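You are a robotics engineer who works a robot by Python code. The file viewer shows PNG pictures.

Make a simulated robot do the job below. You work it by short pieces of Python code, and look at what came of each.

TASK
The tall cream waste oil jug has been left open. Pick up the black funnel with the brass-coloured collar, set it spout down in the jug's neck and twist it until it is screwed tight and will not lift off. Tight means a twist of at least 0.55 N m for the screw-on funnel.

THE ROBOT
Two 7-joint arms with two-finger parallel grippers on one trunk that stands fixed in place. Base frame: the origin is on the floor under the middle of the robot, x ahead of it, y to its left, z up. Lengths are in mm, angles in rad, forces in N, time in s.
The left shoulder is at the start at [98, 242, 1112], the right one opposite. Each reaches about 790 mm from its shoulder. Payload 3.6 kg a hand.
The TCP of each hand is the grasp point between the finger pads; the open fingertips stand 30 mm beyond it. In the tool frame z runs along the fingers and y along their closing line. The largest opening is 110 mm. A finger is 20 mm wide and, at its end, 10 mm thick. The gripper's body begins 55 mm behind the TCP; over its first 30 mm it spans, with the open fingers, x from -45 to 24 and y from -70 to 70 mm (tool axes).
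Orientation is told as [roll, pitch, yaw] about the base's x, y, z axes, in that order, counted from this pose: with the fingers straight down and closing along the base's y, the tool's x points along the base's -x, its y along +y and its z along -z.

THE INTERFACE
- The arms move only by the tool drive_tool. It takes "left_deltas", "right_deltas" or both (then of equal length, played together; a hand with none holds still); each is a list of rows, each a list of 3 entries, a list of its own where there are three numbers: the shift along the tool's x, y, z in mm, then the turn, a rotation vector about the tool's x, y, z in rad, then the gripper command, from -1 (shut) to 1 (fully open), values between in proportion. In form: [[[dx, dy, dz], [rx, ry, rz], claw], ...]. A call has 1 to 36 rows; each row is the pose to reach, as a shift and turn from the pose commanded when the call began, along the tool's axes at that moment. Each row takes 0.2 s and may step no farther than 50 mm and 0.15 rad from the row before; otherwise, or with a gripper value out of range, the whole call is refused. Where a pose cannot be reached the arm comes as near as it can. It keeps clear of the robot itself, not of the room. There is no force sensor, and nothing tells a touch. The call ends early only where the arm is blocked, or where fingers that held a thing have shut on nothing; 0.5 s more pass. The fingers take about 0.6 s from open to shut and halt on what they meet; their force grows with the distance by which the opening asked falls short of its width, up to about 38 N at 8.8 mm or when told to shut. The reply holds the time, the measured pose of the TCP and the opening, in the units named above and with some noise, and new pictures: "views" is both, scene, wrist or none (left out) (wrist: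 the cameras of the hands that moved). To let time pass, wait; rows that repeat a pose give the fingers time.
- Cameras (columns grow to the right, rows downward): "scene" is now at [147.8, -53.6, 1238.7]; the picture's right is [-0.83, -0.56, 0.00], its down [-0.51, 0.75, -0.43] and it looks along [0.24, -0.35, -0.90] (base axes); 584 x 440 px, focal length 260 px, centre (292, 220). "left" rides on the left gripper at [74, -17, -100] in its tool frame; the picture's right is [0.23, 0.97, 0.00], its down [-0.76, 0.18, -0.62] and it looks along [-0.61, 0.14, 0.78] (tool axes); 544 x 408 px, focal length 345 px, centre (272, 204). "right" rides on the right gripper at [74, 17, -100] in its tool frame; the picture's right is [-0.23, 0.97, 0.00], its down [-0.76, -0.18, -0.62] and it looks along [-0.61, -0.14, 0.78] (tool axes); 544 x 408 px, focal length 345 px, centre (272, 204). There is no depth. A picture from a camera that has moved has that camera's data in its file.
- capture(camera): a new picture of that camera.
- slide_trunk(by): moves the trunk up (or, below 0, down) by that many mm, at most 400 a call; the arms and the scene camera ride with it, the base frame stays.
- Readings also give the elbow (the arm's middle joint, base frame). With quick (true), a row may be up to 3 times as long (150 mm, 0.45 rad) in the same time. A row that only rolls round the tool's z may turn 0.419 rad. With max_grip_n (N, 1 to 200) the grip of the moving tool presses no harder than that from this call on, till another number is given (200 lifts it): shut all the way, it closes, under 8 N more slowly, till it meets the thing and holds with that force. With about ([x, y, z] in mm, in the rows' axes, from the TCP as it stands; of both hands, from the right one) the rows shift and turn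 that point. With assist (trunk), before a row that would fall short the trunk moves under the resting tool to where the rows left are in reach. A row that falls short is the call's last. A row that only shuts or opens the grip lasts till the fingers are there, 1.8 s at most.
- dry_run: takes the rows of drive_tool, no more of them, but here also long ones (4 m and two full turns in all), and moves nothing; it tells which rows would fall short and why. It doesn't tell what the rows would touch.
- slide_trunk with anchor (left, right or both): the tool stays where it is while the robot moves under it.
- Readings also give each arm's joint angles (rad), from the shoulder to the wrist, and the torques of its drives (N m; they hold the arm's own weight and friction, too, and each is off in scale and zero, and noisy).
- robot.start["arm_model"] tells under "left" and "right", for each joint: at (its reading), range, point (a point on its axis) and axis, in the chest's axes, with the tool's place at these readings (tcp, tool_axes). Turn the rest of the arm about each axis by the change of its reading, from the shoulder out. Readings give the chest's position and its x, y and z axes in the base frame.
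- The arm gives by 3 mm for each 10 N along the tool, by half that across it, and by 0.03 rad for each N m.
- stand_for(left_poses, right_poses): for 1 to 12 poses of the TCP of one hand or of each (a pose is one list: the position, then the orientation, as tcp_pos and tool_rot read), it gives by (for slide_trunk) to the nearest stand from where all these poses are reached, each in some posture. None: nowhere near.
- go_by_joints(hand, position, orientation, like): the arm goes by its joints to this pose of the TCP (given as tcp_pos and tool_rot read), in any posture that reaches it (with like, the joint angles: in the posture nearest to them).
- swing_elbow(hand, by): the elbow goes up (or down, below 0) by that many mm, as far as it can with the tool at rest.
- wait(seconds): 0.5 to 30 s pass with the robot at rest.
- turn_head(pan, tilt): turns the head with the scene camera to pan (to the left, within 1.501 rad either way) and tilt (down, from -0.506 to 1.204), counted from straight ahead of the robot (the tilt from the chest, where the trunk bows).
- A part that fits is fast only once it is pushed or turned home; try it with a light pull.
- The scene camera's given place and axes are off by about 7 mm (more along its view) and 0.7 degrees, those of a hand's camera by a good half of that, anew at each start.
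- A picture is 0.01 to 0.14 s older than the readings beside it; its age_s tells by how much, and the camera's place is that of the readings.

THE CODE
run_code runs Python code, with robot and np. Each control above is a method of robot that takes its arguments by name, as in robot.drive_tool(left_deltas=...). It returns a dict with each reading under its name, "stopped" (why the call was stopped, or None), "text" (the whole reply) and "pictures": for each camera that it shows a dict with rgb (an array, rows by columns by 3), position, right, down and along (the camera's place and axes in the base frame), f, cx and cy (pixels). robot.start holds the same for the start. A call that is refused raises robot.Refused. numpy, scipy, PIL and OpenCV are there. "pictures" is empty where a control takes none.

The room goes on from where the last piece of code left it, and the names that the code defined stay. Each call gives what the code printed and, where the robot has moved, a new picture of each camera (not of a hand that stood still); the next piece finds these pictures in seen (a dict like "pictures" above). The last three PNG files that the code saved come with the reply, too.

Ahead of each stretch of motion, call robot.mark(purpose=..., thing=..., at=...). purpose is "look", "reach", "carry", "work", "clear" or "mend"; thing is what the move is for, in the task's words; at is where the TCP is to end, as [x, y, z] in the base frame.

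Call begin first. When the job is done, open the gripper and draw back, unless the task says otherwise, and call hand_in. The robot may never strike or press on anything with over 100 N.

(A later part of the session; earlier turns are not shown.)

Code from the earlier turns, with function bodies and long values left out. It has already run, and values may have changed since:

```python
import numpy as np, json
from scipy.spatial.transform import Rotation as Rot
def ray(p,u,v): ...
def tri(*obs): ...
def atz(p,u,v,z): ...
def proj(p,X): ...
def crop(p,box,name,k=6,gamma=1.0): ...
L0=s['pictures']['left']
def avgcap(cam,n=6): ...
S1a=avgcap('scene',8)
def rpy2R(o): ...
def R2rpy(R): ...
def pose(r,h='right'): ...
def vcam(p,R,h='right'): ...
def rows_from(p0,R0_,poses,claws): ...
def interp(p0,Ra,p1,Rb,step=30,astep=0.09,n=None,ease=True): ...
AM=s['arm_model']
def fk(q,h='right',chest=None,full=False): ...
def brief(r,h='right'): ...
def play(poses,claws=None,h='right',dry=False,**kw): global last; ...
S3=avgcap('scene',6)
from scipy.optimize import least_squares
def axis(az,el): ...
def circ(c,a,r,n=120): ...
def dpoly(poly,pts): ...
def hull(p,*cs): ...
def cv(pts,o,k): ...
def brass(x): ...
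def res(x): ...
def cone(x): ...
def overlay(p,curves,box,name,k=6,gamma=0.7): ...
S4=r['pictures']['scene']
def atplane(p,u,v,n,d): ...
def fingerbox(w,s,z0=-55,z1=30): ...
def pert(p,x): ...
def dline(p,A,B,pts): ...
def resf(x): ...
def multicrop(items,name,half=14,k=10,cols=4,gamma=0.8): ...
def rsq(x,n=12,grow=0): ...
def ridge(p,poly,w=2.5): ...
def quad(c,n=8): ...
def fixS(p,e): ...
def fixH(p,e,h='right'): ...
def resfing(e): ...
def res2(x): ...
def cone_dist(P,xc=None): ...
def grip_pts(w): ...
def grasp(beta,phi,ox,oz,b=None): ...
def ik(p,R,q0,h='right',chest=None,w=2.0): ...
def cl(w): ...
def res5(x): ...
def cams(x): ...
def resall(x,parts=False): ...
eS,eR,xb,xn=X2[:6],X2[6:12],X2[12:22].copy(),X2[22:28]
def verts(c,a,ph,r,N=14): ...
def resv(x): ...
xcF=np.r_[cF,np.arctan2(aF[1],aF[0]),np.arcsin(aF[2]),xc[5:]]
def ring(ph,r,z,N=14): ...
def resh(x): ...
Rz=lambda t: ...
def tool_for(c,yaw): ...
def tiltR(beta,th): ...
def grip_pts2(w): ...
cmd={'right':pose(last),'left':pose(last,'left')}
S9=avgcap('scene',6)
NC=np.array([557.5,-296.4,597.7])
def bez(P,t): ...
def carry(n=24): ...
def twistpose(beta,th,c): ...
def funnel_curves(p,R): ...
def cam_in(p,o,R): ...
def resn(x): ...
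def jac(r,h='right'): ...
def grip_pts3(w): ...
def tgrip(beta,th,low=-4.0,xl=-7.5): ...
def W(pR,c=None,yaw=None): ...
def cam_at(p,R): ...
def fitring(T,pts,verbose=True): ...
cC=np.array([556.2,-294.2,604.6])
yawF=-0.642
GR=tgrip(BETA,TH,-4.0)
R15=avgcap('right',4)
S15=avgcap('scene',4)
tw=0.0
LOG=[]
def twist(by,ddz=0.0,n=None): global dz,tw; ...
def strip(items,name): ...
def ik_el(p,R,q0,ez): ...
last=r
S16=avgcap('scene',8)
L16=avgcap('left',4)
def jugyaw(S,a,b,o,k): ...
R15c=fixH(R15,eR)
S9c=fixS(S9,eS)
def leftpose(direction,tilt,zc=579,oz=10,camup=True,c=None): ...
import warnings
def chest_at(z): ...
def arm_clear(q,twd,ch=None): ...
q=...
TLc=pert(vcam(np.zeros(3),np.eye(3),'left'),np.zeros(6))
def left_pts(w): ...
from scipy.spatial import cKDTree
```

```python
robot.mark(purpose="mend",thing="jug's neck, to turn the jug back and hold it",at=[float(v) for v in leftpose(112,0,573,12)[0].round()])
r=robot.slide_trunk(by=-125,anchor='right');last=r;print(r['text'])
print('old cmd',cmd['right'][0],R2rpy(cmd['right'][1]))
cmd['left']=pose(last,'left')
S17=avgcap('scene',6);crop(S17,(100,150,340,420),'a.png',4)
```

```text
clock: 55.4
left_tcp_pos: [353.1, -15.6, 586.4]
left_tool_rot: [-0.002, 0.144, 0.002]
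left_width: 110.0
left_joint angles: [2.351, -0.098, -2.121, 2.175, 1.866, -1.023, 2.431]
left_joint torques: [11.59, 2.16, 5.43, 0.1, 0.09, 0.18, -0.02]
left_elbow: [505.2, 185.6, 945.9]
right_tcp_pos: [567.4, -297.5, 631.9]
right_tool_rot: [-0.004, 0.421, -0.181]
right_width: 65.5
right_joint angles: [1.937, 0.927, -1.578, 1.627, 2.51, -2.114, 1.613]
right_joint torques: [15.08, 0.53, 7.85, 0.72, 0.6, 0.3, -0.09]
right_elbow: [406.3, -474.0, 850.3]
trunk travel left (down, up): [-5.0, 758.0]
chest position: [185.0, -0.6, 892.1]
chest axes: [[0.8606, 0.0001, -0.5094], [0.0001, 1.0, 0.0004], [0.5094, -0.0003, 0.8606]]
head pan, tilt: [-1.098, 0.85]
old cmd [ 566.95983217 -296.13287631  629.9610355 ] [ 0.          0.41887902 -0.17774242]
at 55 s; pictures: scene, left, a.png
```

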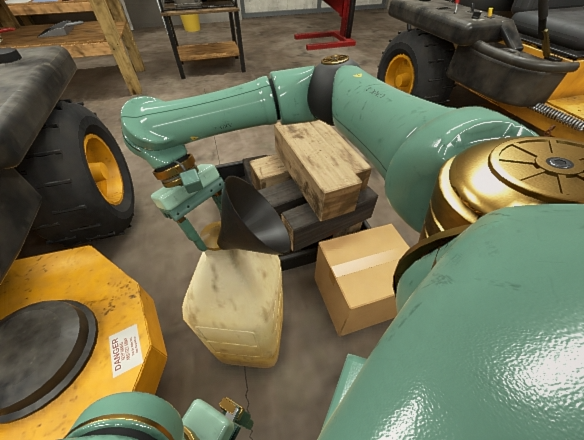

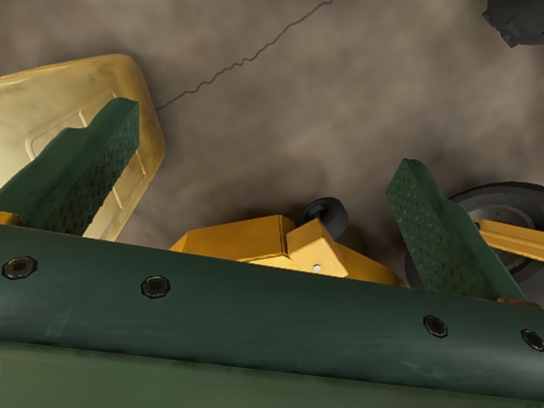

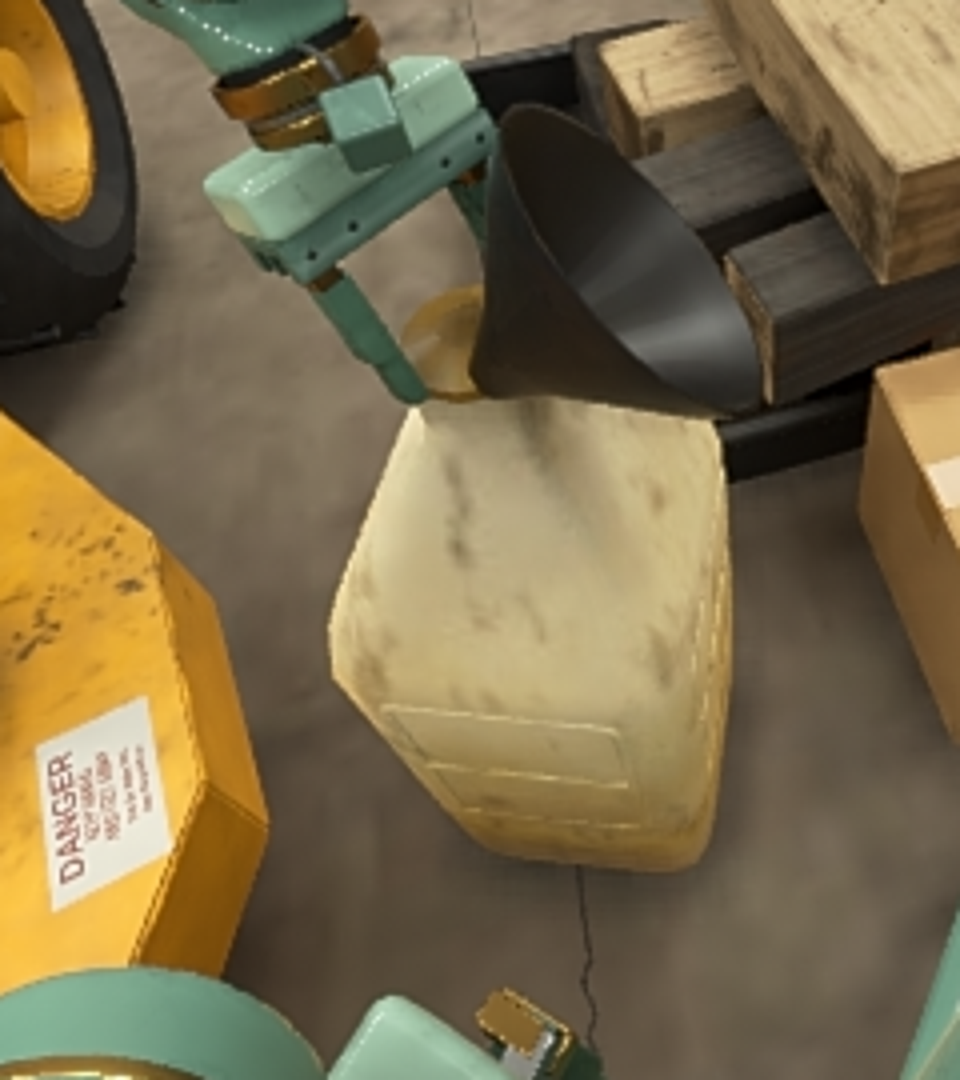

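```python
print('jug',jugyaw(S17,(388,706),(612,728),(100,150),4))
DR=112;cN=np.array([556.8,-295.3,0])
pL,RL=leftpose(DR,0,573,12,c=cN);preL=pL-85*RL[:,2]+[0,0,4]
print(np.linalg.norm(Rot.from_matrix(cmd['left'][1].T@RL).as_rotvec()),preL)
psL=interp(*cmd['left'],preL,RL,n=22)
q=last['left_joint angles']
for p,R in psL[1::2]:
    q,e=ik(p,R,q,'left');pts=fk(q,'left',None,True)[2];G=np.vstack(left_pts(90))@R.T+p
    print(p.round(),q.round(2),round(e,1),pts[3].round(),pts[5].round(),'bowl',round(cone_dist((G-cC)@Rz(yawF-np.radians(tw)),xcF).min()))
play(psL+interp(preL,RL,pL,RL,n=3)+[leftpose(d,0,573,12,c=cN) for d in (118,124,130,136,140,143,146,150)],h='left',dry=True)
```

```text
jug (np.float64(-67.8), array([ 549., -213.,  300.]))
2.265695824971405 [ 520.46316044 -205.36316611  577.        ]
[363. -26. 586.] [ 2.3  -0.03 -2.11  2.15  1.83 -0.96  2.42] 0.0 [510. 207. 929.] [399.  -9. 772.] bowl 180
[376. -41. 585.] [ 2.24  0.06 -2.1   2.11  1.8  -0.87  2.4 ] 0.0 [514. 234. 910.] [421.   1. 765.] bowl 174
[391. -59. 584.] [ 2.15  0.14 -2.07  2.07  1.75 -0.76  2.38] 0.0 [515. 260. 884.] [443.  12. 752.] bowl 161
[409. -79. 583.] [ 2.05  0.22 -2.03  2.02  1.68 -0.62  2.38] 0.0 [511. 283. 853.] [462.  24. 734.] bowl 151
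[ 427. -100.  582.] [ 1.93  0.27 -1.98  1.96  1.59 -0.47  2.41] 0.0 [503. 300. 818.] [474.  33. 710.] bowl 128
[ 446. -121.  581.] [ 1.78  0.31 -1.9   1.89  1.44 -0.33  2.5 ] 0.0 [488. 310. 775.] [479.  36. 682.] bowl 105
[ 465. -142.  580.] [ 1.55  0.33 -1.73  1.82  1.26 -0.27  2.6 ] 0.0 [459. 314. 718.] [478.  32. 654.] bowl 86
[ 482. -162.  579.] [ 1.32  0.29 -1.54  1.74  1.11 -0.23  2.66] 0.0 [419. 303. 665.] [472.  21. 627.] bowl 77
[ 498. -180.  578.] [ 1.12  0.22 -1.37  1.66  1.01 -0.18  2.67] 0.0 [379. 281. 627.] [463.   5. 605.] bowl 72
[ 511. -195.  578.] [ 0.99  0.13 -1.25  1.58  0.95 -0.11  2.64] 0.0 [347. 255. 605.] [455. -13. 588.] bowl 58
[ 520. -205.  577.] [ 0.91  0.06 -1.18  1.51  0.91 -0.04  2.62] 0.0 [326. 232. 595.] [449. -29. 577.] bowl 40
every row is in reach
at 55 s; pictures: scene
```

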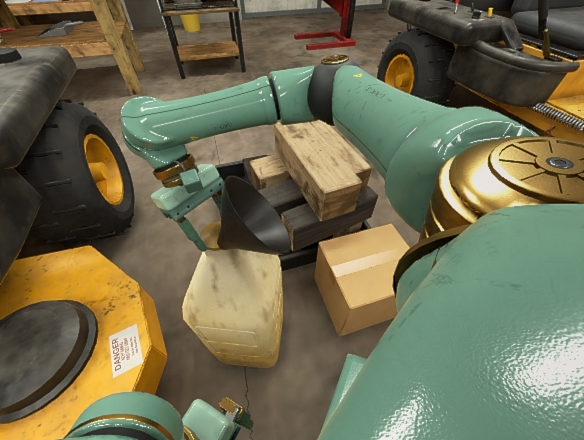

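```python
S4c=fixS(S4,eS);S1c=fixS(S1a,eS);S3c=fixS(S3,eS)
print('hose tip',tri((S4c,205,386),(S1c,172,331),(S3c,137,382)))
print('hook',tri((S4c,160,180),(S1c,0,284)),tri((S4c,161,197),(S1c,20,292)))
for name,(u,v) in dict(wand_end=(231,168),wand_top=(215,120),grip=(135,107),frame=(92,115),frame2=(70,215),hose=(190,280)).items():
    o,d=ray(S4c,u,v);print(name,[(o+d*(y-o[1])/d[1]).round().tolist() for y in (400,550,650,750)])
print('hose loop S1',[atz(S1c,14,240,z) for z in (300,500,700)])
print('hose L0/L16',tri((L0,489,28),(L16,512,84)))
```

```text
hose tip (array([316.7, 327.4, 341.6]), [4.6, 2.4, 2.3])
hook (array([389.6, 359.2, 854.6]), [19.2, 19.2]) (array([377.3, 345.2, 840. ]), [20.7, 20.7])
wand_end [[543.0, 400.0, 800.0], [646.0, 550.0, 692.0], [715.0, 650.0, 620.0], [783.0, 750.0, 548.0]]
wand_top [[530.0, 400.0, 890.0], [627.0, 550.0, 821.0], [692.0, 650.0, 775.0], [757.0, 750.0, 730.0]]
grip [[426.0, 400.0, 937.0], [478.0, 550.0, 889.0], [513.0, 650.0, 856.0], [548.0, 750.0, 824.0]]
frame [[381.0, 400.0, 941.0], [413.0, 550.0, 894.0], [435.0, 650.0, 863.0], [457.0, 750.0, 832.0]]
frame2 [[311.0, 400.0, 845.0], [313.0, 550.0, 757.0], [314.0, 650.0, 698.0], [316.0, 750.0, 639.0]]
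hose [[401.0, 400.0, 613.0], [443.0, 550.0, 423.0], [470.0, 650.0, 296.0], [498.0, 750.0, 170.0]]
hose loop S1 [array([822.5, 887. , 300. ]), array([682.9, 690.7, 500. ]), array([543.3, 494.4, 700. ])]
hose L0/L16 (array([318.6, 346.3, 313.1]), [1.5, 1.5])
at 55 s; pictures: none, as the robot has not moved
```

```python
crop(S1a,(0,220,200,400),'a.png',5,0.7);crop(S3,(0,300,200,440),'b.png',5,0.7);crop(S4,(50,90,270,400),'c.png',4,0.7)
```

```text
at 55 s; pictures: a.png, b.png, c.png
```

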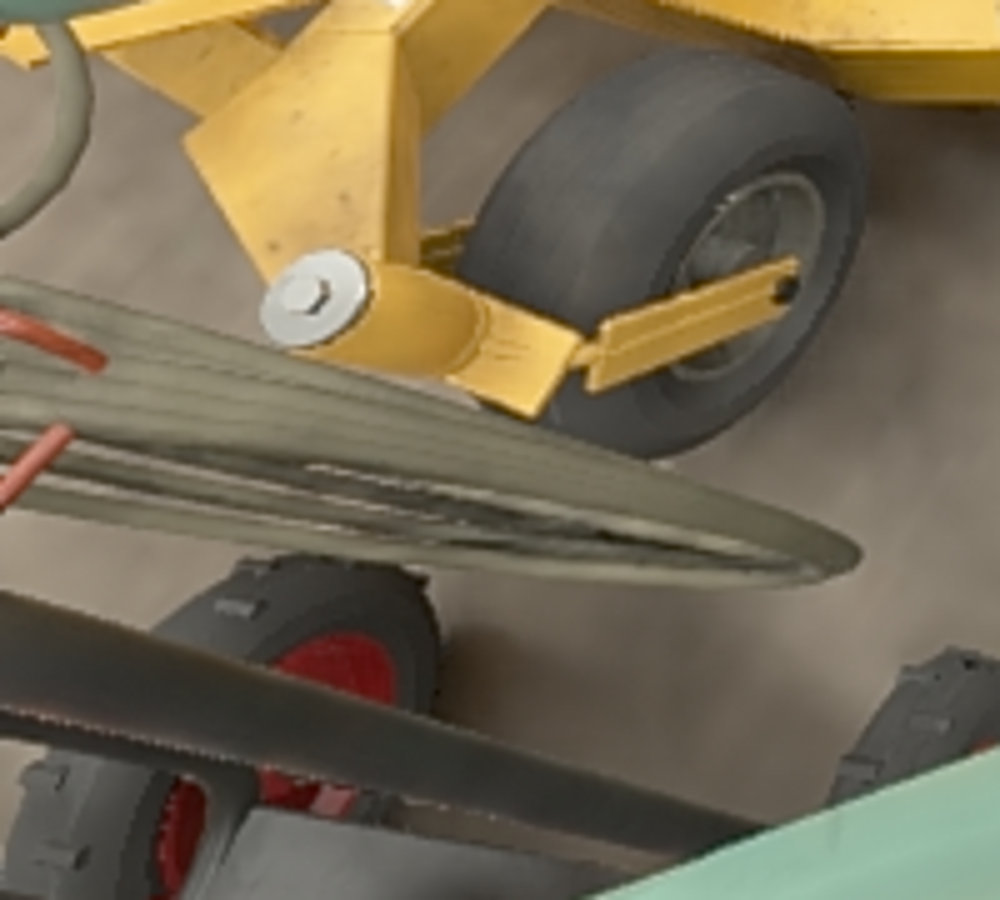

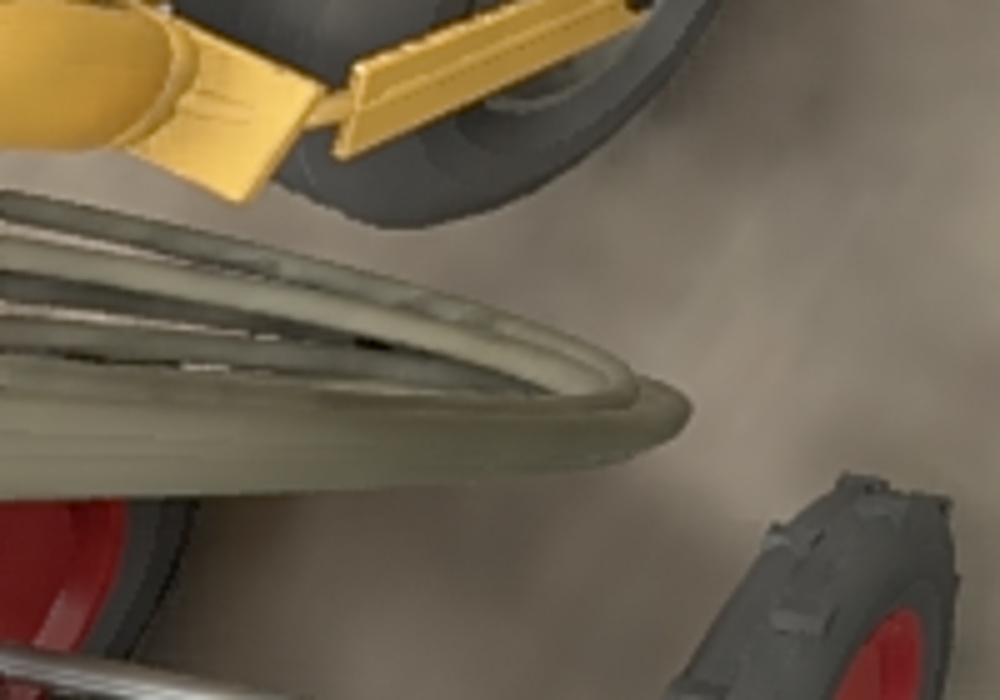

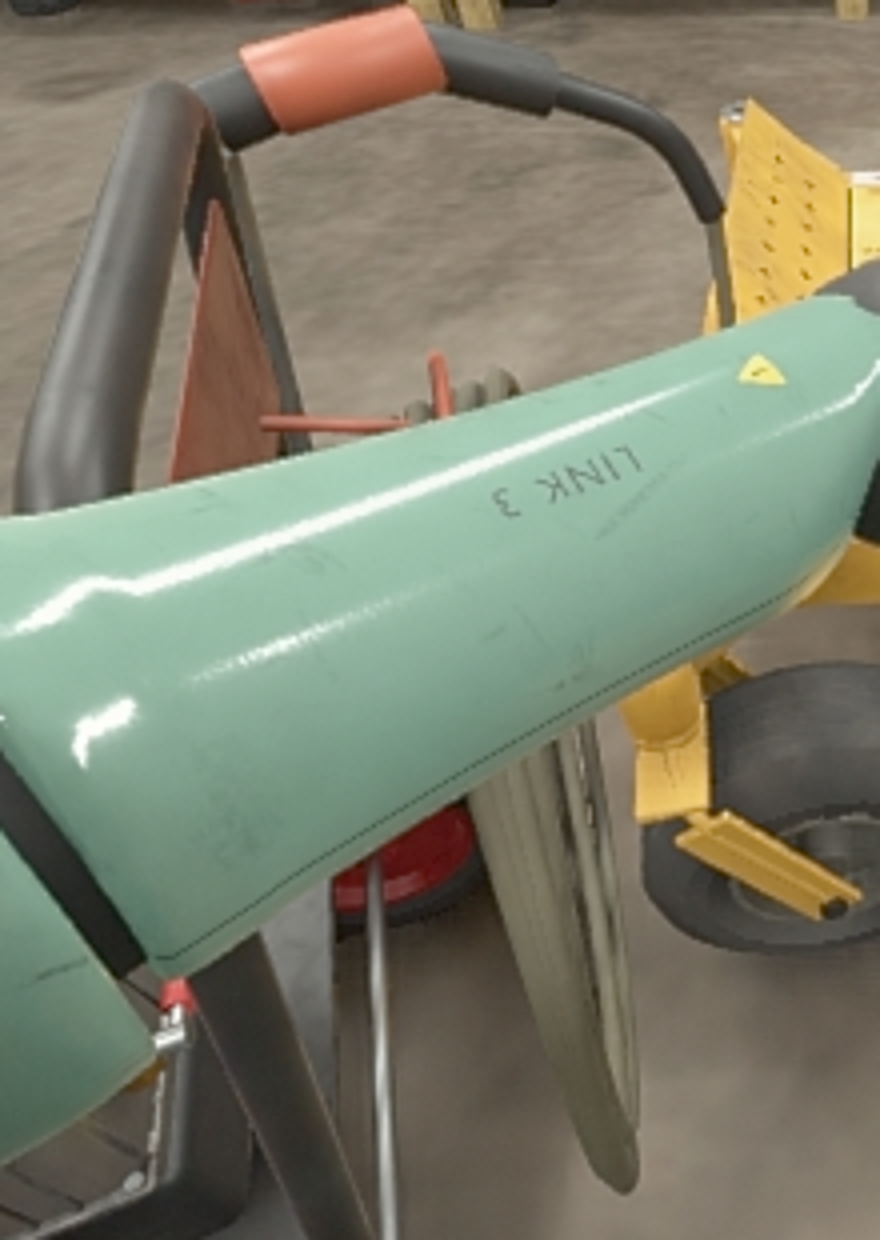

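```python
def jug_clear(P,yawdeg):
    L=(P-cN)@Rz(np.radians(yawdeg));h=np.interp(L[:,2],[0,425,561,599,599.1],[112,112,28.5,28.5,-100])
    return (np.maximum(abs(L[:,0]),abs(L[:,1]))-h).min()
pa,Ra=cmd['left']
pL,RL=leftpose(DR,3,573,12,c=cN);_,Rp=leftpose(DR,12);preL=pL-70*Rp[:,2]
rv=Rot.from_matrix(Ra.T@Rp).as_rotvec();wa=pa-190*Ra[:,2];wb=preL-190*Rp[:,2];psL=[];n=22
for i in range(1,n+1):
    t=i/n;t=0.5*t+0.5*(3*t*t-2*t**3);R=Ra@Rot.from_rotvec(rv*t).as_matrix()
    w=bez([wa,[430,-62,745],wb],t);psL.append((w+190*R[:,2],R))
q=last['left_joint angles']
rest=interp(preL,Rp,pL,RL,n=4)+[leftpose(d,3,573,12,c=cN) for d in (118,124,130,136,140,144,148)]
for p,R in psL[1::2]+rest:
    q,e=ik(p,R,q,'left');pts=fk(q,'left',None,True)[2];G=np.vstack(left_pts(80))@R.T+p
    print(p.round(),q.round(2),round(e,1),pts[3].round(),pts[5].round(),'bowl',round(cone_dist((G-cC)@Rz(yawF-np.radians(tw)),xcF).min()),'jug',round(jug_clear(G,DR)))
play(psL+rest,h='left',dry=True)
```

```text
[351. -36. 585.] [ 2.31 -0.09 -2.11  2.14  1.83 -0.96  2.48] 0.0 [507. 189. 930.] [386. -20. 771.] bowl 171 jug 233
[351. -64. 584.] [ 2.25 -0.07 -2.08  2.1   1.76 -0.88  2.56] 0.0 [510. 194. 912.] [393. -27. 765.] bowl 156 jug 207
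[354. -97. 584.] [ 2.17 -0.05 -2.05  2.05  1.66 -0.79  2.66] 0.0 [512. 199. 889.] [402. -33. 756.] bowl 131 jug 175
[ 363. -132.  586.] [ 2.07 -0.03 -2.01  1.99  1.51 -0.71  2.81] 0.0 [512. 206. 859.] [411. -40. 745.] bowl 103 jug 137
[ 379. -165.  590.] [ 1.93  0.01 -1.94  1.93  1.32 -0.66  2.98] 0.0 [507. 217. 818.] [420. -45. 731.] bowl 81 jug 100
[ 401. -193.  594.] [ 1.58  0.08 -1.67  1.87  1.19 -0.82  3.  ] 0.1 [472. 238. 723.] [429. -49. 714.] bowl 56 jug 67
[ 428. -213.  597.] [ 1.32  0.08 -1.47  1.8   1.05 -0.85  3.  ] 0.0 [427. 237. 664.] [437. -51. 696.] bowl 35 jug 45
[ 457. -224.  598.] [ 1.14  0.05 -1.31  1.74  0.91 -0.78  3.  ] 0.0 [387. 229. 630.] [444. -51. 676.] bowl 18 jug 30
[ 485. -227.  596.] [ 1.01  0.01 -1.19  1.68  0.8  -0.69  3.  ] 0.0 [354. 218. 610.] [449. -51. 658.] bowl 22 jug 22
[ 509. -225.  593.] [ 0.91 -0.02 -1.1   1.63  0.71 -0.59  3.  ] 0.0 [329. 208. 598.] [454. -50. 641.] bowl 31 jug 18
[ 527. -221.  588.] [ 0.85 -0.05 -1.03  1.59  0.65 -0.52  3.  ] 0.0 [312. 200. 592.] [457. -48. 628.] bowl 23 jug 21
[ 532. -234.  585.] [ 0.88 -0.08 -1.06  1.51  0.66 -0.42  2.96] 0.0 [320. 191. 597.] [462. -60. 619.] bowl 18 jug 11
[ 539. -252.  581.] [ 0.94 -0.12 -1.11  1.38  0.67 -0.27  2.92] 0.0 [334. 178. 605.] [469. -78. 606.] bowl 17 jug 11
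[ 547. -271.  577.] [ 1.01 -0.16 -1.19  1.24  0.68 -0.11  2.89] 0.0 [352. 164. 618.] [476. -96. 593.] bowl 18 jug 11
[ 552. -284.  574.] [ 1.07 -0.2  -1.25  1.13  0.68  0.02  2.9 ] 0.0 [363. 152. 629.] [ 481. -108.  584.] bowl 20 jug 11
[ 551. -285.  574.] [ 0.89 -0.28 -1.05  1.16  0.55 -0.06  2.8 ] 0.0 [318. 132. 612.] [ 462. -117.  584.] bowl 21 jug 8
[ 550. -285.  574.] [ 0.74 -0.37 -0.9   1.17  0.41 -0.08  2.71] 0.0 [277. 107. 609.] [ 444. -128.  584.] bowl 21 jug 5
[ 549. -286.  574.] [ 0.67 -0.4  -0.85  1.18  0.02 -0.06  3.  ] 10.1 [258.  99. 609.] [ 433. -130.  582.] bowl 16 jug 4
[ 548. -287.  574.] [ 0.62 -0.4  -0.82  1.22 -0.03 -0.05  3.  ] 27.6 [246. 100. 606.] [ 427. -125.  580.] bowl 11 jug 2
[ 548. -288.  574.] [ 0.59 -0.4  -0.81  1.24 -0.06 -0.04  3.  ] 39.5 [239. 100. 605.] [ 423. -122.  579.] bowl 8 jug 2
[ 547. -288.  574.] [ 0.57 -0.4  -0.79  1.26 -0.09 -0.04  3.  ] 51.4 [232. 100. 604.] [ 419. -119.  578.] bowl 5 jug 1
[ 547. -289.  574.] [ 0.54 -0.4  -0.78  1.28 -0.12 -0.03  3.  ] 63.4 [225. 101. 603.] [ 416. -116.  577.] bowl 4 jug 0
left hand would fall short: row 28, 29, 30, 31, 32, 33 (row 28: the arm would meet the robot's body; short by 1.0 mm and 0.052 rad; another posture of the arm reaches the last pose; with assist the robot looks for a place from which the rows are in reach)
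at 55 s; pictures: scene
```

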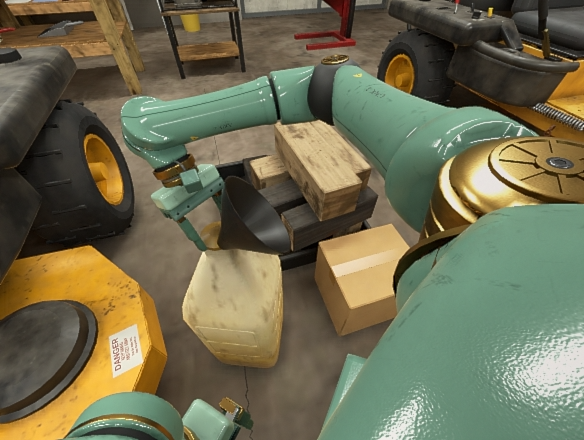

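```python
pL,RL=leftpose(DR,3,573,12,c=cN);preL=pL-80*RL[:,2]
qP,e=ik(preL,RL,[1.6,0,-1.75,1.55,2.0,0.5,1.9],'left');print(qP.round(2),e)
qa=np.array(last['left_joint angles'])
for t in np.linspace(0,1,11):
    p,R,pts,_=fk(qa+(qP-qa)*t,'left',None,True);G=np.vstack(left_pts(110))@R.T+p
    print(p.round(),pts[3].round(),pts[5].round(),'bowl',round(cone_dist((G-cC)@Rz(yawF-np.radians(tw)),xcF).min()),'jug',round(jug_clear(G,DR)))
q=qP
for p,R in interp(preL,RL,pL,RL,n=3)+[leftpose(d,3,573,12,c=cN) for d in (118,124,130,136,140,144,148)]:
    q,e=ik(p,R,q,'left');print(q.round(2),round(e,1),fk(q,'left',None,True)[2][3].round())
print(R2rpy(RL))
```

```text
[ 1.44  0.08 -1.81  1.53  1.89  0.56  1.93] 0.011045997084324953
[354. -16. 587.] [504. 186. 943.] [381. -15. 775.] bowl 180 jug 237
[335. -56. 586.] [509. 191. 916.] [390. -26. 765.] bowl 159 jug 207
[324. -96. 592.] [512. 196. 888.] [400. -35. 754.] bowl 133 jug 174
[ 321. -134.  601.] [512. 202. 861.] [410. -42. 741.] bowl 104 jug 137
[ 329. -169.  612.] [509. 207. 833.] [420. -47. 727.] bowl 75 jug 210
[ 347. -198.  622.] [504. 212. 806.] [429. -50. 709.] bowl 41 jug 169
[ 374. -220.  629.] [497. 218. 779.] [437. -51. 690.] bowl 6 jug 151
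[ 408. -233.  629.] [487. 223. 753.] [444. -50. 668.] bowl -6 jug 131
[ 446. -236.  621.] [474. 228. 728.] [449. -47. 643.] bowl 1 jug 91
[ 486. -228.  604.] [460. 234. 705.] [452. -42. 617.] bowl 25 jug 18
[ 522. -210.  578.] [443. 239. 683.] [451. -34. 588.] bowl 38 jug 33
[ 1.43  0.01 -1.8   1.42  1.87  0.53  1.98] 0.0 [442. 216. 683.]
[ 1.43 -0.1  -1.78  1.26  1.81  0.48  2.09] 0.0 [438. 183. 685.]
[ 1.43 -0.18 -1.79  1.13  1.73  0.46  2.22] 0.0 [434. 157. 689.]
[ 1.41 -0.2  -1.79  1.16  1.91  0.58  1.96] 0.0 [428. 152. 684.]
[ 1.37 -0.22 -1.78  1.17  1.99  0.72  1.79] 0.0 [419. 144. 678.]
[ 1.33 -0.26 -1.77  1.15  2.01  0.85  1.66] 0.0 [408. 134. 672.]
[ 1.29 -0.3  -1.76  1.12  1.99  0.97  1.57] 0.0 [396. 121. 667.]
[ 1.26 -0.33 -1.75  1.09  1.97  1.05  1.52] 0.0 [387. 112. 665.]
[ 1.23 -0.37 -1.74  1.05  1.95  1.13  1.49] 0.0 [378. 101. 664.]
[ 1.1  -0.4  -1.58  1.01  1.81  1.09  1.41] 1.1 [348.  93. 649.]
[-0.          1.51843645  1.95476876]
at 55 s; pictures: none, as the robot has not moved
```

```python
qP,e=ik(preL,RL,[1.7,0,-1.85,1.55,2.0,0.6,1.9],'left');print(qP.round(2),e)
qm=(qa+qP)/2+np.array([0.1,0.22,0,0.1,0.0,0.1,0]);n=22;psL=[]
p00,R00=fk(qa,'left');dp=cmd['left'][0]-p00
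for i in range(1,n+1):
    t=i/n;t=0.5*t+0.5*(3*t*t-2*t**3);p,R=fk(bez([qa,qm,qP],t),'left');psL.append((p+dp*(1-t),Rot.from_matrix(R).as_matrix()))
psL[-1]=(preL,RL)
rest=interp(preL,RL,pL,RL,n=4)+[leftpose(d,3,573,12,c=cN) for d in (118,124,130,136,140,144,148)]
q=qa
for i,(p,R) in enumerate(psL+rest):
    q,e=ik(p,R,q,'left');pts=fk(q,'left',None,True)[2];G=np.vstack(left_pts(85))@R.T+p
    if i%2 or i>21: print(p.round(),q.round(2),round(e,1),pts[3].round(),pts[5].round(),'bowl',round(cone_dist((G-cC)@Rz(yawF-np.radians(tw)),xcF).min()),'jug',round(jug_clear(G,DR)))
print('max step',max(np.linalg.norm(Rot.from_matrix(a[1].T@b[1]).as_rotvec()) for a,b in zip(psL,psL[1:])))
play(psL+rest,h='left',dry=True)
```

```text
[ 1.52  0.06 -1.91  1.53  1.88  0.65  1.98] 0.01364416571338161
[347. -34. 588.] [ 2.29 -0.05 -2.09  2.15  1.86 -0.95  2.42] 0.0 [510. 200. 925.] [390. -15. 772.] bowl 174 jug 234
[342. -61. 593.] [ 2.2   0.   -2.05  2.11  1.85 -0.86  2.41] 0.0 [514. 217. 900.] [404. -15. 767.] bowl 161 jug 211
[344. -93. 601.] [ 2.1   0.06 -2.    2.06  1.82 -0.73  2.39] 0.0 [515. 234. 869.] [419. -15. 758.] bowl 140 jug 180
[ 355. -127.  613.] [ 1.99  0.11 -1.94  2.01  1.79 -0.59  2.38] 0.0 [512. 248. 836.] [434. -15. 745.] bowl 112 jug 152
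[ 376. -158.  623.] [ 1.88  0.14 -1.89  1.94  1.72 -0.43  2.38] 0.0 [504. 258. 802.] [448. -15. 727.] bowl 71 jug 186
[ 405. -182.  630.] [ 1.76  0.16 -1.84  1.86  1.6  -0.26  2.44] 0.0 [494. 263. 771.] [459. -16. 704.] bowl 42 jug 142
[ 437. -199.  629.] [ 1.56  0.18 -1.69  1.79  1.36 -0.22  2.6 ] 0.0 [467. 269. 718.] [465. -18. 678.] bowl 29 jug 110
[ 468. -209.  622.] [ 1.32  0.17 -1.5   1.71  1.17 -0.23  2.68] 0.0 [425. 265. 664.] [466. -21. 652.] bowl 28 jug 75
[ 493. -212.  608.] [ 1.12  0.13 -1.33  1.64  1.03 -0.22  2.71] 0.0 [382. 252. 626.] [463. -25. 626.] bowl 33 jug 54
[ 512. -212.  592.] [ 0.97  0.07 -1.2   1.57  0.92 -0.2   2.7 ] 0.0 [344. 236. 603.] [458. -30. 604.] bowl 36 jug 31
[ 522. -210.  578.] [ 0.86  0.02 -1.11  1.53  0.85 -0.18  2.69] 0.0 [315. 221. 591.] [451. -34. 588.] bowl 36 jug 33
[ 528. -225.  577.] [ 0.9  -0.02 -1.13  1.46  0.85 -0.15  2.68] 0.0 [324. 207. 596.] [457. -49. 587.] bowl 26 jug 17
[ 537. -247.  576.] [ 0.95 -0.09 -1.16  1.35  0.86 -0.1   2.68] 0.0 [338. 187. 605.] [466. -71. 586.] bowl 21 jug 14
[ 546. -269.  574.] [ 1.02 -0.15 -1.21  1.22  0.88 -0.04  2.68] 0.0 [353. 167. 618.] [475. -93. 584.] bowl 21 jug 14
[ 552. -284.  574.] [ 1.08 -0.2  -1.26  1.13  0.89  0.02  2.7 ] 0.0 [364. 153. 630.] [ 481. -108.  584.] bowl 21 jug 14
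[ 551. -285.  574.] [ 0.88 -0.28 -1.03  1.16  0.73 -0.07  2.6 ] 0.0 [315. 130. 612.] [ 462. -117.  584.] bowl 21 jug 10
[ 550. -285.  574.] [ 0.73 -0.38 -0.88  1.17  0.59 -0.09  2.51] 0.0 [274. 104. 610.] [ 444. -128.  584.] bowl 21 jug 8
[ 549. -286.  574.] [ 0.67 -0.4  -0.85  1.18  0.02 -0.06  3.  ] 10.1 [258.  99. 609.] [ 433. -130.  582.] bowl 16 jug 5
[ 548. -287.  574.] [ 0.62 -0.4  -0.82  1.22 -0.03 -0.05  3.  ] 27.6 [246. 100. 606.] [ 427. -125.  580.] bowl 11 jug 4
[ 548. -288.  574.] [ 0.59 -0.4  -0.81  1.24 -0.06 -0.04  3.  ] 39.5 [239. 100. 605.] [ 423. -122.  579.] bowl 8 jug 3
[ 547. -288.  574.] [ 0.57 -0.4  -0.79  1.26 -0.09 -0.04  3.  ] 51.4 [232. 100. 604.] [ 419. -119.  578.] bowl 5 jug 2
[ 547. -289.  574.] [ 0.54 -0.4  -0.78  1.28 -0.12 -0.03  3.  ] 63.4 [225. 101. 603.] [ 416. -116.  577.] bowl 4 jug 2
max step 0.1314844087097264
every row is in reach
at 55 s; pictures: scene
```

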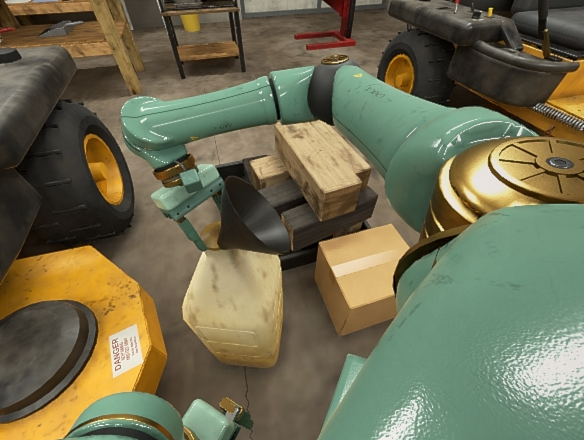

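```python
robot.mark(purpose="mend",thing="jug's neck, to turn the jug back and hold it",at=[float(v) for v in pL.round()])
r=play(psL,list(np.interp(np.arange(22),[0,12],[1,cl(82)])),h='left');print(r['text'])
L18=avgcap('left',4);S18=avgcap('scene',4)
pm,Rm=pose(last,'left');Z=Rz(yawF-np.radians(tw))
overlay(L18,[rsq(np.r_[cN[:2],z,np.radians(DR),26.3,9.2],1,1.85) for z in (598,561)]+[ring(np.pi/2,33.9,z)@Z.T+[cN[0],cN[1],604.6] for z in (4.4,-4.4)],(0,0,544,408),'a.png',2)
```

```text
stopped: None | t 60.5 | left pos [522.6, -209.9, 577.8] rot [0.062, 1.516, 2.016] w 82.3 
 q [0.843, 0.007, -1.077, 1.527, 0.951, -0.211, 2.576] 
 tau [8.25, -7.78, 2.35, 6.87, 0.07, 0.66, -0.03] elbow [308.3, 215.3, 588.6] chest [184.1, -0.0, 890.8]
clock: 60.5
left_tcp_pos: [522.6, -209.9, 577.8]
left_tool_rot: [0.062, 1.516, 2.016]
left_width: 82.3
left_joint angles: [0.843, 0.007, -1.077, 1.527, 0.951, -0.211, 2.576]
left_joint torques: [8.25, -7.78, 2.35, 6.87, 0.07, 0.66, -0.03]
left_elbow: [308.3, 215.3, 588.6]
right_tcp_pos: [567.5, -297.7, 631.8]
right_tool_rot: [-0.004, 0.421, -0.181]
right_width: 65.5
right_joint angles: [1.941, 0.927, -1.578, 1.627, 2.512, -2.114, 1.614]
right_joint torques: [14.49, -0.21, 7.97, 0.74, 0.49, 0.38, -0.13]
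right_elbow: [407.6, -474.0, 847.7]
left joints allow a turn about the tool's z of: [6.283, -0.873]
trunk travel left (down, up): [-5.0, 758.0]
chest position: [184.1, -0.0, 890.8]
chest axes: [[0.8601, 0.0002, -0.5101], [0.0, 1.0, 0.0003], [0.5101, -0.0003, 0.8601]]
head pan, tilt: [-1.098, 0.85]
at 61 s; pictures: scene, left, a.png
```

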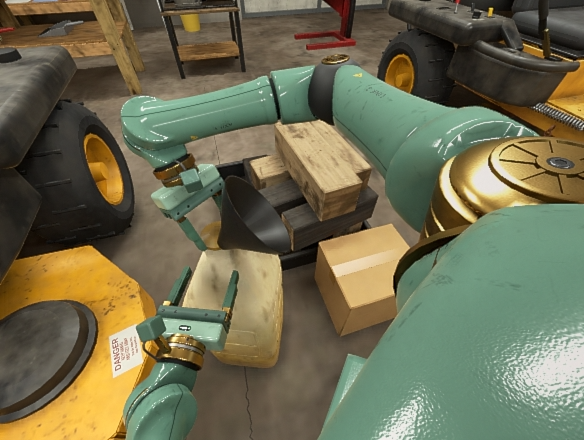

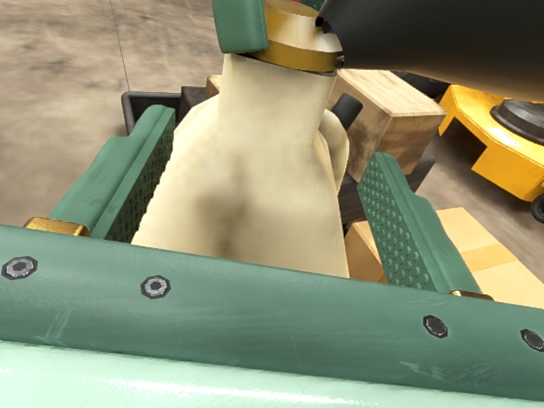

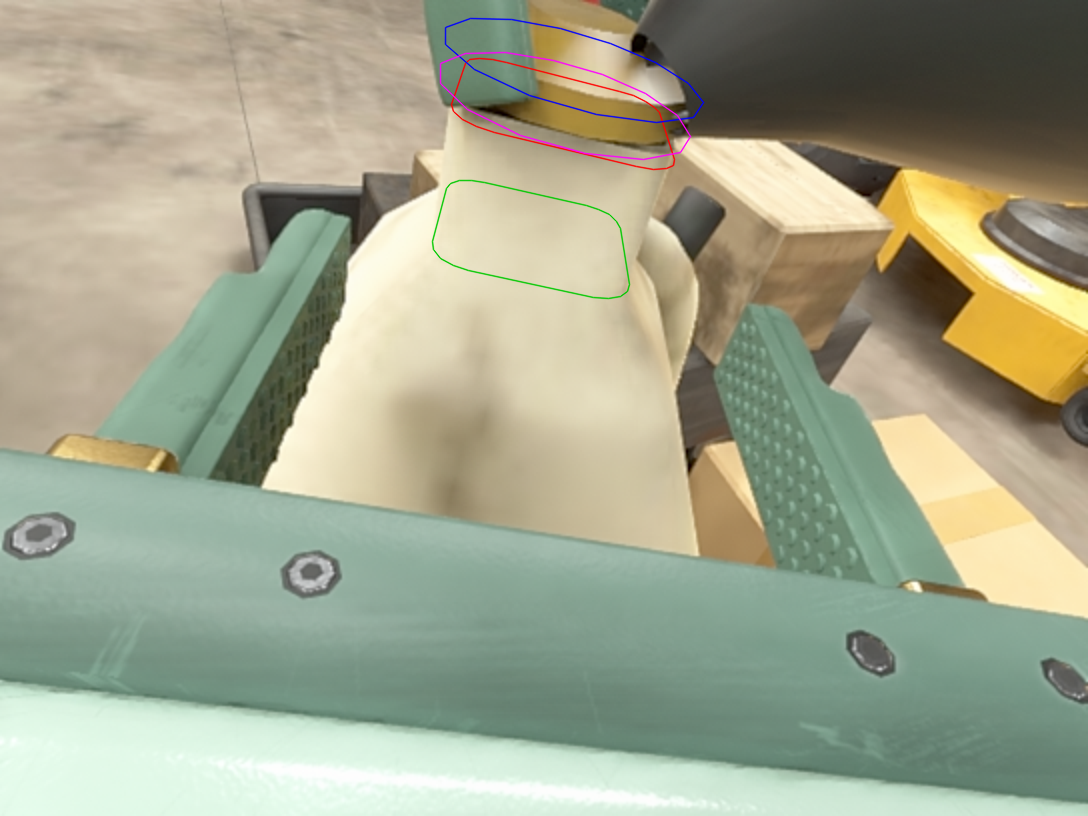

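```python
crop(L18,(200,0,370,160),'a.png',6,0.8)
crop(L16,(60,85,170,250),'b.png',6,0.6);crop(L16,(370,145,510,315),'c.png',6,0.6)
```

```text
at 61 s; pictures: a.png, b.png, c.png
```

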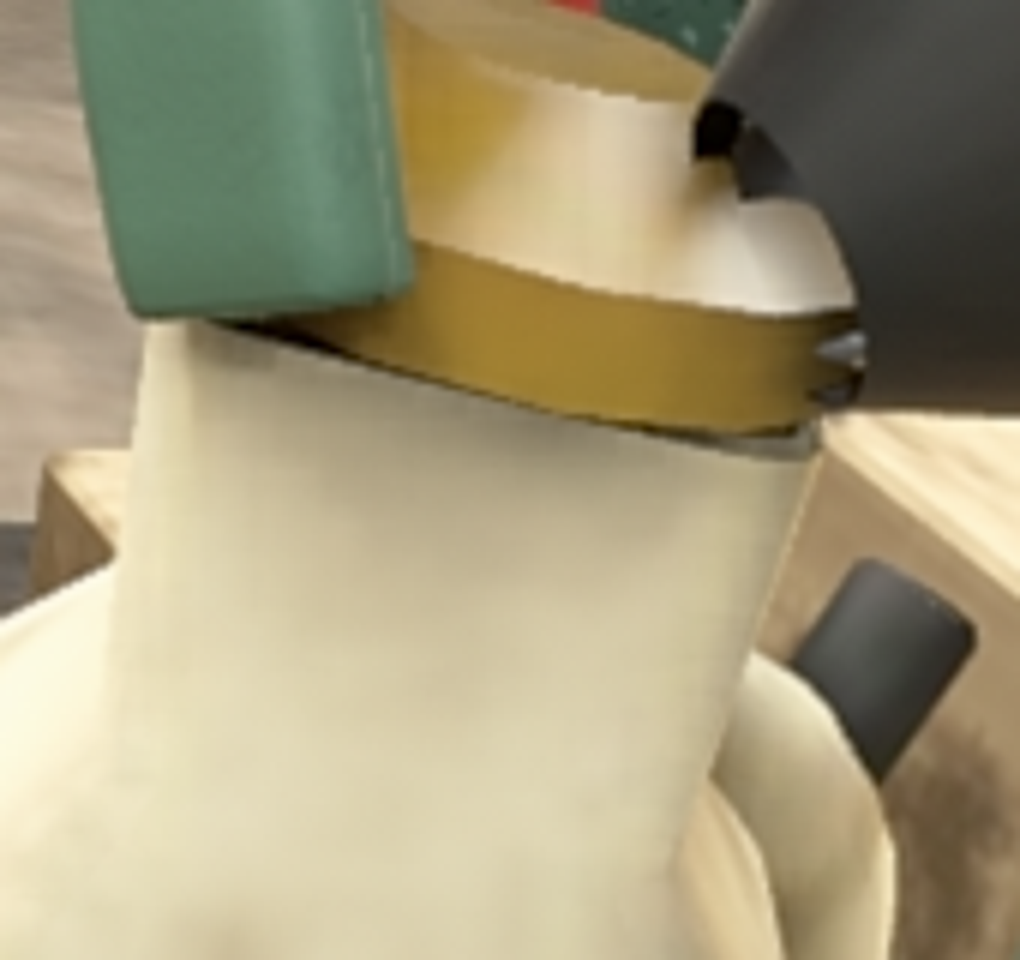

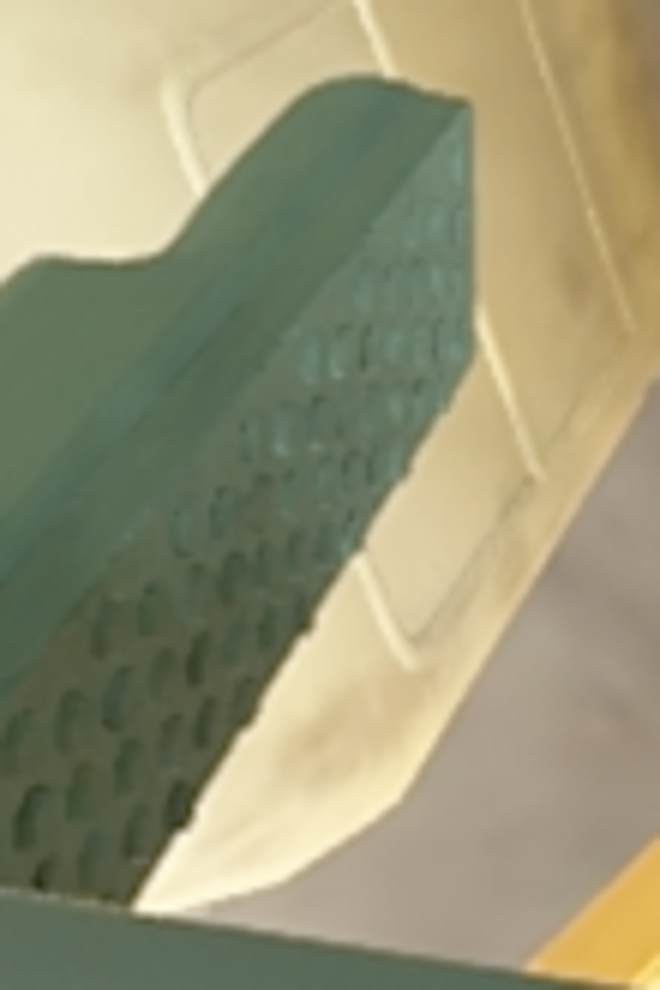

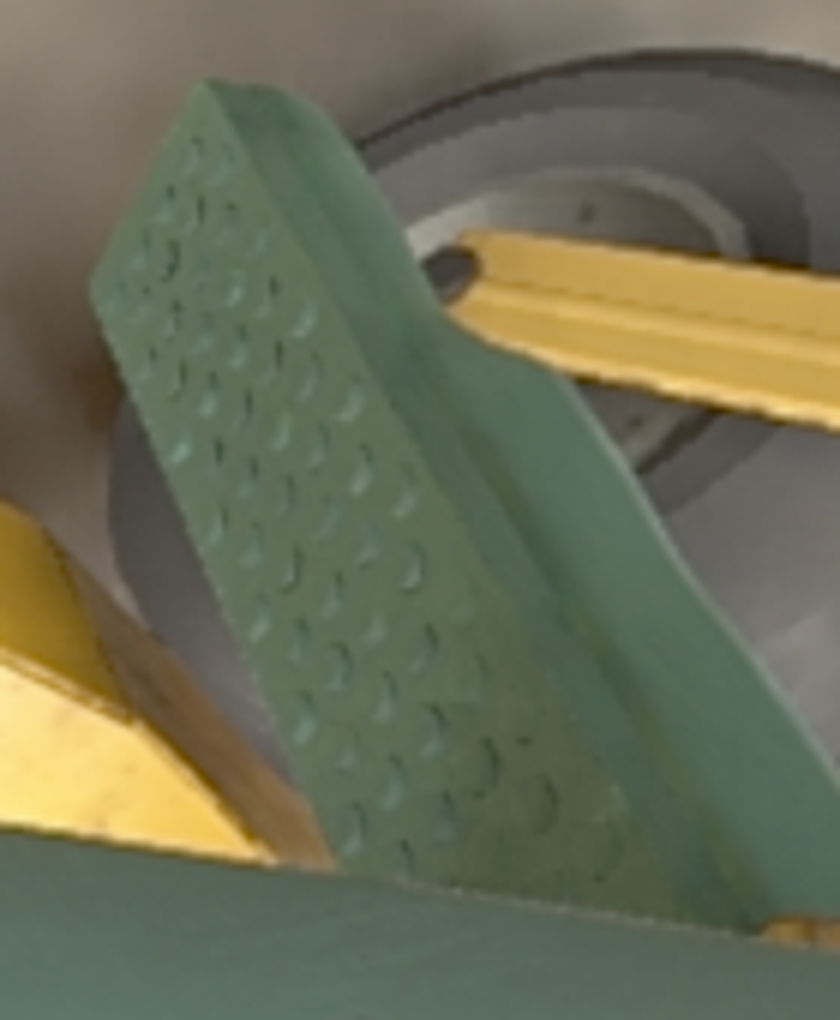

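```python
TL0=vcam(np.zeros(3),np.eye(3),'left')
an=cv([(470,100),(300,315),(130,530),(10,685)],(60,85),6);af=cv([(477,355),(355,555),(270,690),(135,908)],(60,85),6)
bn=cv([(206,78),(350,330),(500,590),(690,915)],(370,145),6);bf=cv([(88,293),(200,560),(335,868)],(370,145),6)
def resl(e):
    p=pert(TL0,e);zt=30;hw=9.55;w=55
    return np.concatenate([dline(p,[hw,w,-50],[hw,w,20],bn),dline(p,[-hw,w,-50],[-hw,w,20],bf),dline(p,[hw,-w,-50],[hw,-w,20],an),dline(p,[-hw,-w,-50],[-hw,-w,20],af),
       proj(p,[hw,w,zt])-bn[0],proj(p,[-hw,w,zt])-bf[0],proj(p,[hw,-w,zt])-an[0],proj(p,[-hw,-w,zt])-af[0],e[:3]/8,e[3:]/0.015])
f=least_squares(resl,np.zeros(6),x_scale='jac');eL=f.x;print(eL.round(4),np.abs(f.fun).mean());TLc=pert(TL0,eL)
def camL(p,R):
    q=dict(TLc);q['position']=p+R@TLc['position']
    for k in ('right','down','along'): q[k]=R@TLc[k]
    return q
T=camL(*cmd['left']);T['rgb']=L18['rgb']
top=cv([(230,327),(330,355),(450,390),(600,422),(700,447),(780,462)],(200,0),6)
side=cv([(146,335),(132,440),(117,545),(815,465),(770,595),(722,735),(700,800)],(200,0),6)
ctop=cv([(420,238),(540,273),(660,300),(780,315),(850,313)],(200,0),6)
def resn(x):
    n=np.r_[x[:4],26.3,9.2];A=rsq(n,1,1.85);B=A-[0,0,37]
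    return np.r_[dpoly(proj(T,A),top),dpoly(hull(T,A,B),side),dpoly(proj(T,ring(np.pi/2,33.9,8.8+x[4])@Z.T+x[:3]),ctop),(x[3]-np.radians(112.2))/0.01,(x[:2]-cN[:2])/4]
f=least_squares(resn,np.r_[cN[:2],600,np.radians(112),0.5],x_scale='jac');print(f.x.round(3),np.degrees(f.x[3]),np.abs(f.fun).mean())
cNL=f.x[:3].copy();ZL=cNL[2]-24
pL,RL=leftpose(DR,3,ZL,12,c=cNL)
rest=interp(*cmd['left'],pL,RL,n=7)+[leftpose(d,3,ZL,12,c=cNL) for d in (115,118,121,124,127,130,133,136,140,144,148)]
play(rest,h='left',dry=True)
```

```text
[-3.027  -0.0712  3.0866  0.0022  0.0036  0.001 ] 0.3421484855141525
[ 559.192 -299.204  598.386    1.956    2.054] 112.0578491053936 0.3616631894860777
left hand would fall short: row 11, 12, 13, 14, 15, 16, 17, 18 (row 11: the arm would meet the robot's body; short by 1.0 mm and 0.07 rad; no clear posture reaches the last pose from here; it does with the tool turned by [-0.017, 0.0, -0.262] rad about the base axes; with assist the robot looks for a place from which the rows are in reach)
at 61 s; pictures: scene
```

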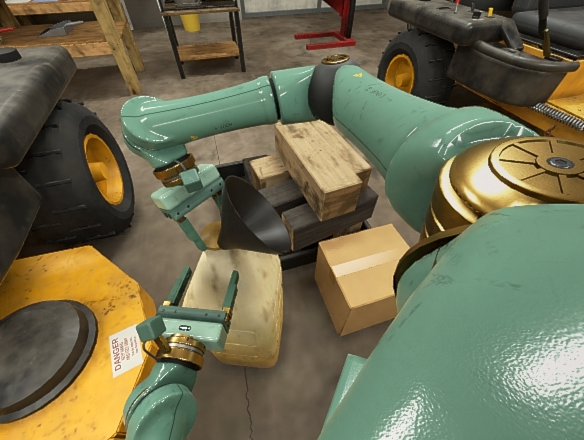

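```python
def ik_elL(p,R,q0,ez):
    def rs(q):
        P,Rr,pts,_=fk(q,'left',full=True);return np.r_[P-p,200*Rot.from_matrix(R.T@Rr).as_rotvec(),0.05*(q-q0),0.5*(pts[3,2]-ez)]
    f=least_squares(rs,q0);return f.x,np.linalg.norm(f.fun[:6])
for name,PR in (('here',cmd['left']),('grasp',(pL,RL))):
    q=np.array(last['left_joint angles'])
    for a in interp(*cmd['left'],*PR,n=5): q,e=ik(*a,q,'left')
    z0=fk(q,'left',full=True)[2][3,2];print(name)
    for k,ez in enumerate(np.arange(z0,720,2.5)):
        q,e=ik_elL(*PR,q,ez)
        if k%4==0: print(round(ez),q.round(2),round(e,2))
```

```text
here
588 [ 0.84  0.   -1.07  1.53  0.95 -0.21  2.57] 0.0
598 [ 0.94  0.05 -1.2   1.53  0.38 -0.13  3.22] 0.0
608 [ 1.02  0.08 -1.3   1.52 -0.35 -0.13  4.05] 0.0
618 [ 1.09  0.09 -1.38  1.52 -0.74 -0.18  4.54] 0.0
628 [ 1.15  0.1  -1.46  1.52 -0.9  -0.24  4.8 ] 0.0
638 [ 1.21  0.11 -1.53  1.52 -0.96 -0.3   4.96] 0.0
648 [ 1.27  0.11 -1.6   1.52 -0.99 -0.36  5.08] 0.0
658 [ 1.32  0.1  -1.67  1.52 -0.99 -0.42  5.17] 0.0
668 [ 1.37  0.1  -1.73  1.52 -0.98 -0.48  5.25] 0.0
678 [ 1.42  0.09 -1.79  1.52 -0.97 -0.53  5.32] 0.0
688 [ 1.47  0.08 -1.85  1.52 -0.95 -0.59  5.39] 0.0
698 [ 1.51  0.06 -1.9   1.52 -0.93 -0.64  5.45] 0.0
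708 [ 1.55  0.05 -1.95  1.52 -0.9  -0.69  5.5 ] 0.0
718 [ 1.59  0.03 -2.01  1.52 -0.87 -0.74  5.56] 0.0
grasp
633 [ 1.1  -0.21 -1.27  1.11  1.01  0.03  2.59] 0.0
643 [ 1.17 -0.19 -1.39  1.11  1.47  0.12  2.21] 0.0
653 [ 1.24 -0.19 -1.48  1.11  1.56  0.2   2.18] 0.0
663 [ 1.3  -0.18 -1.57  1.11  1.62  0.28  2.19] 0.0
673 [ 1.35 -0.19 -1.65  1.11  1.66  0.34  2.21] 0.0
683 [ 1.4  -0.19 -1.73  1.11  1.69  0.4   2.22] 0.0
693 [ 1.45 -0.2  -1.8   1.11  1.73  0.46  2.24] 0.0
703 [ 1.5  -0.21 -1.87  1.11  1.76  0.52  2.27] 0.0
713 [ 1.54 -0.23 -1.94  1.11  1.79  0.57  2.29] 0.0
at 61 s; pictures: none, as the robot has not moved
```

```python
pL,RL=leftpose(111.3,2,ZL,12,c=cNL)
robot.mark(purpose="mend",thing="jug's neck, to turn the jug back and hold it",at=[float(v) for v in pL.round()])
r=play(interp(*cmd['left'],pL,RL,n=7),h='left')
q=np.array(last['left_joint angles']);z0=fk(q,'left',full=True)[2][3,2];PR=fk(q,'left');PR=(PR[0],Rot.from_matrix(PR[1]).as_matrix())
for ez in np.arange(z0,700,2.5): q,e=ik_elL(*PR,q,ez)
print('predicted',q.round(2))
if not r['stopped'] and q[5]>0.2 and abs(q[6])<2.9:
    r=robot.swing_elbow(hand='left',by=float(round(700-z0)));last=r;brief(r,'left')
L19=avgcap('left',4);T=camL(*cmd['left']);T['rgb']=L19['rgb']
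overlay(T,[rsq(np.r_[cNL[:2],z,np.radians(112),26.3,9.2],1,1.85) for z in (cNL[2],cNL[2]-37)],(0,0,544,408),'a.png',2)
play([leftpose(d,2,ZL,12,c=cNL) for d in (115,118,121,124,127,130,133,136,139,142,145,148)],h='left',dry=True)
```

```text
stopped: None | t 62.4 | left pos [554.9, -287.6, 574.7] rot [0.154, 1.538, 2.096] w 82.3 
 q [1.166, -0.194, -1.372, 1.094, 1.079, 0.126, 2.594] 
 tau [11.24, -8.18, 4.22, 5.67, -0.08, 0.67, -0.08] elbow [383.9, 153.8, 642.0] chest [184.2, -0.0, 890.8]
predicted [ 1.48 -0.21 -1.85  1.09  1.66  0.51  2.35]
stopped: None | t 63.7 | left pos [554.7, -287.9, 574.8] rot [0.173, 1.539, 2.115] w 82.3 
 q [1.48, -0.208, -1.854, 1.094, 1.662, 0.511, 2.34] 
 tau [12.4, -6.75, 6.17, 2.33, -0.17, 0.54, -0.06] elbow [439.0, 149.2, 700.2] chest [184.1, -0.0, 890.8]
every row is in reach
at 64 s; pictures: scene, left, a.png
```

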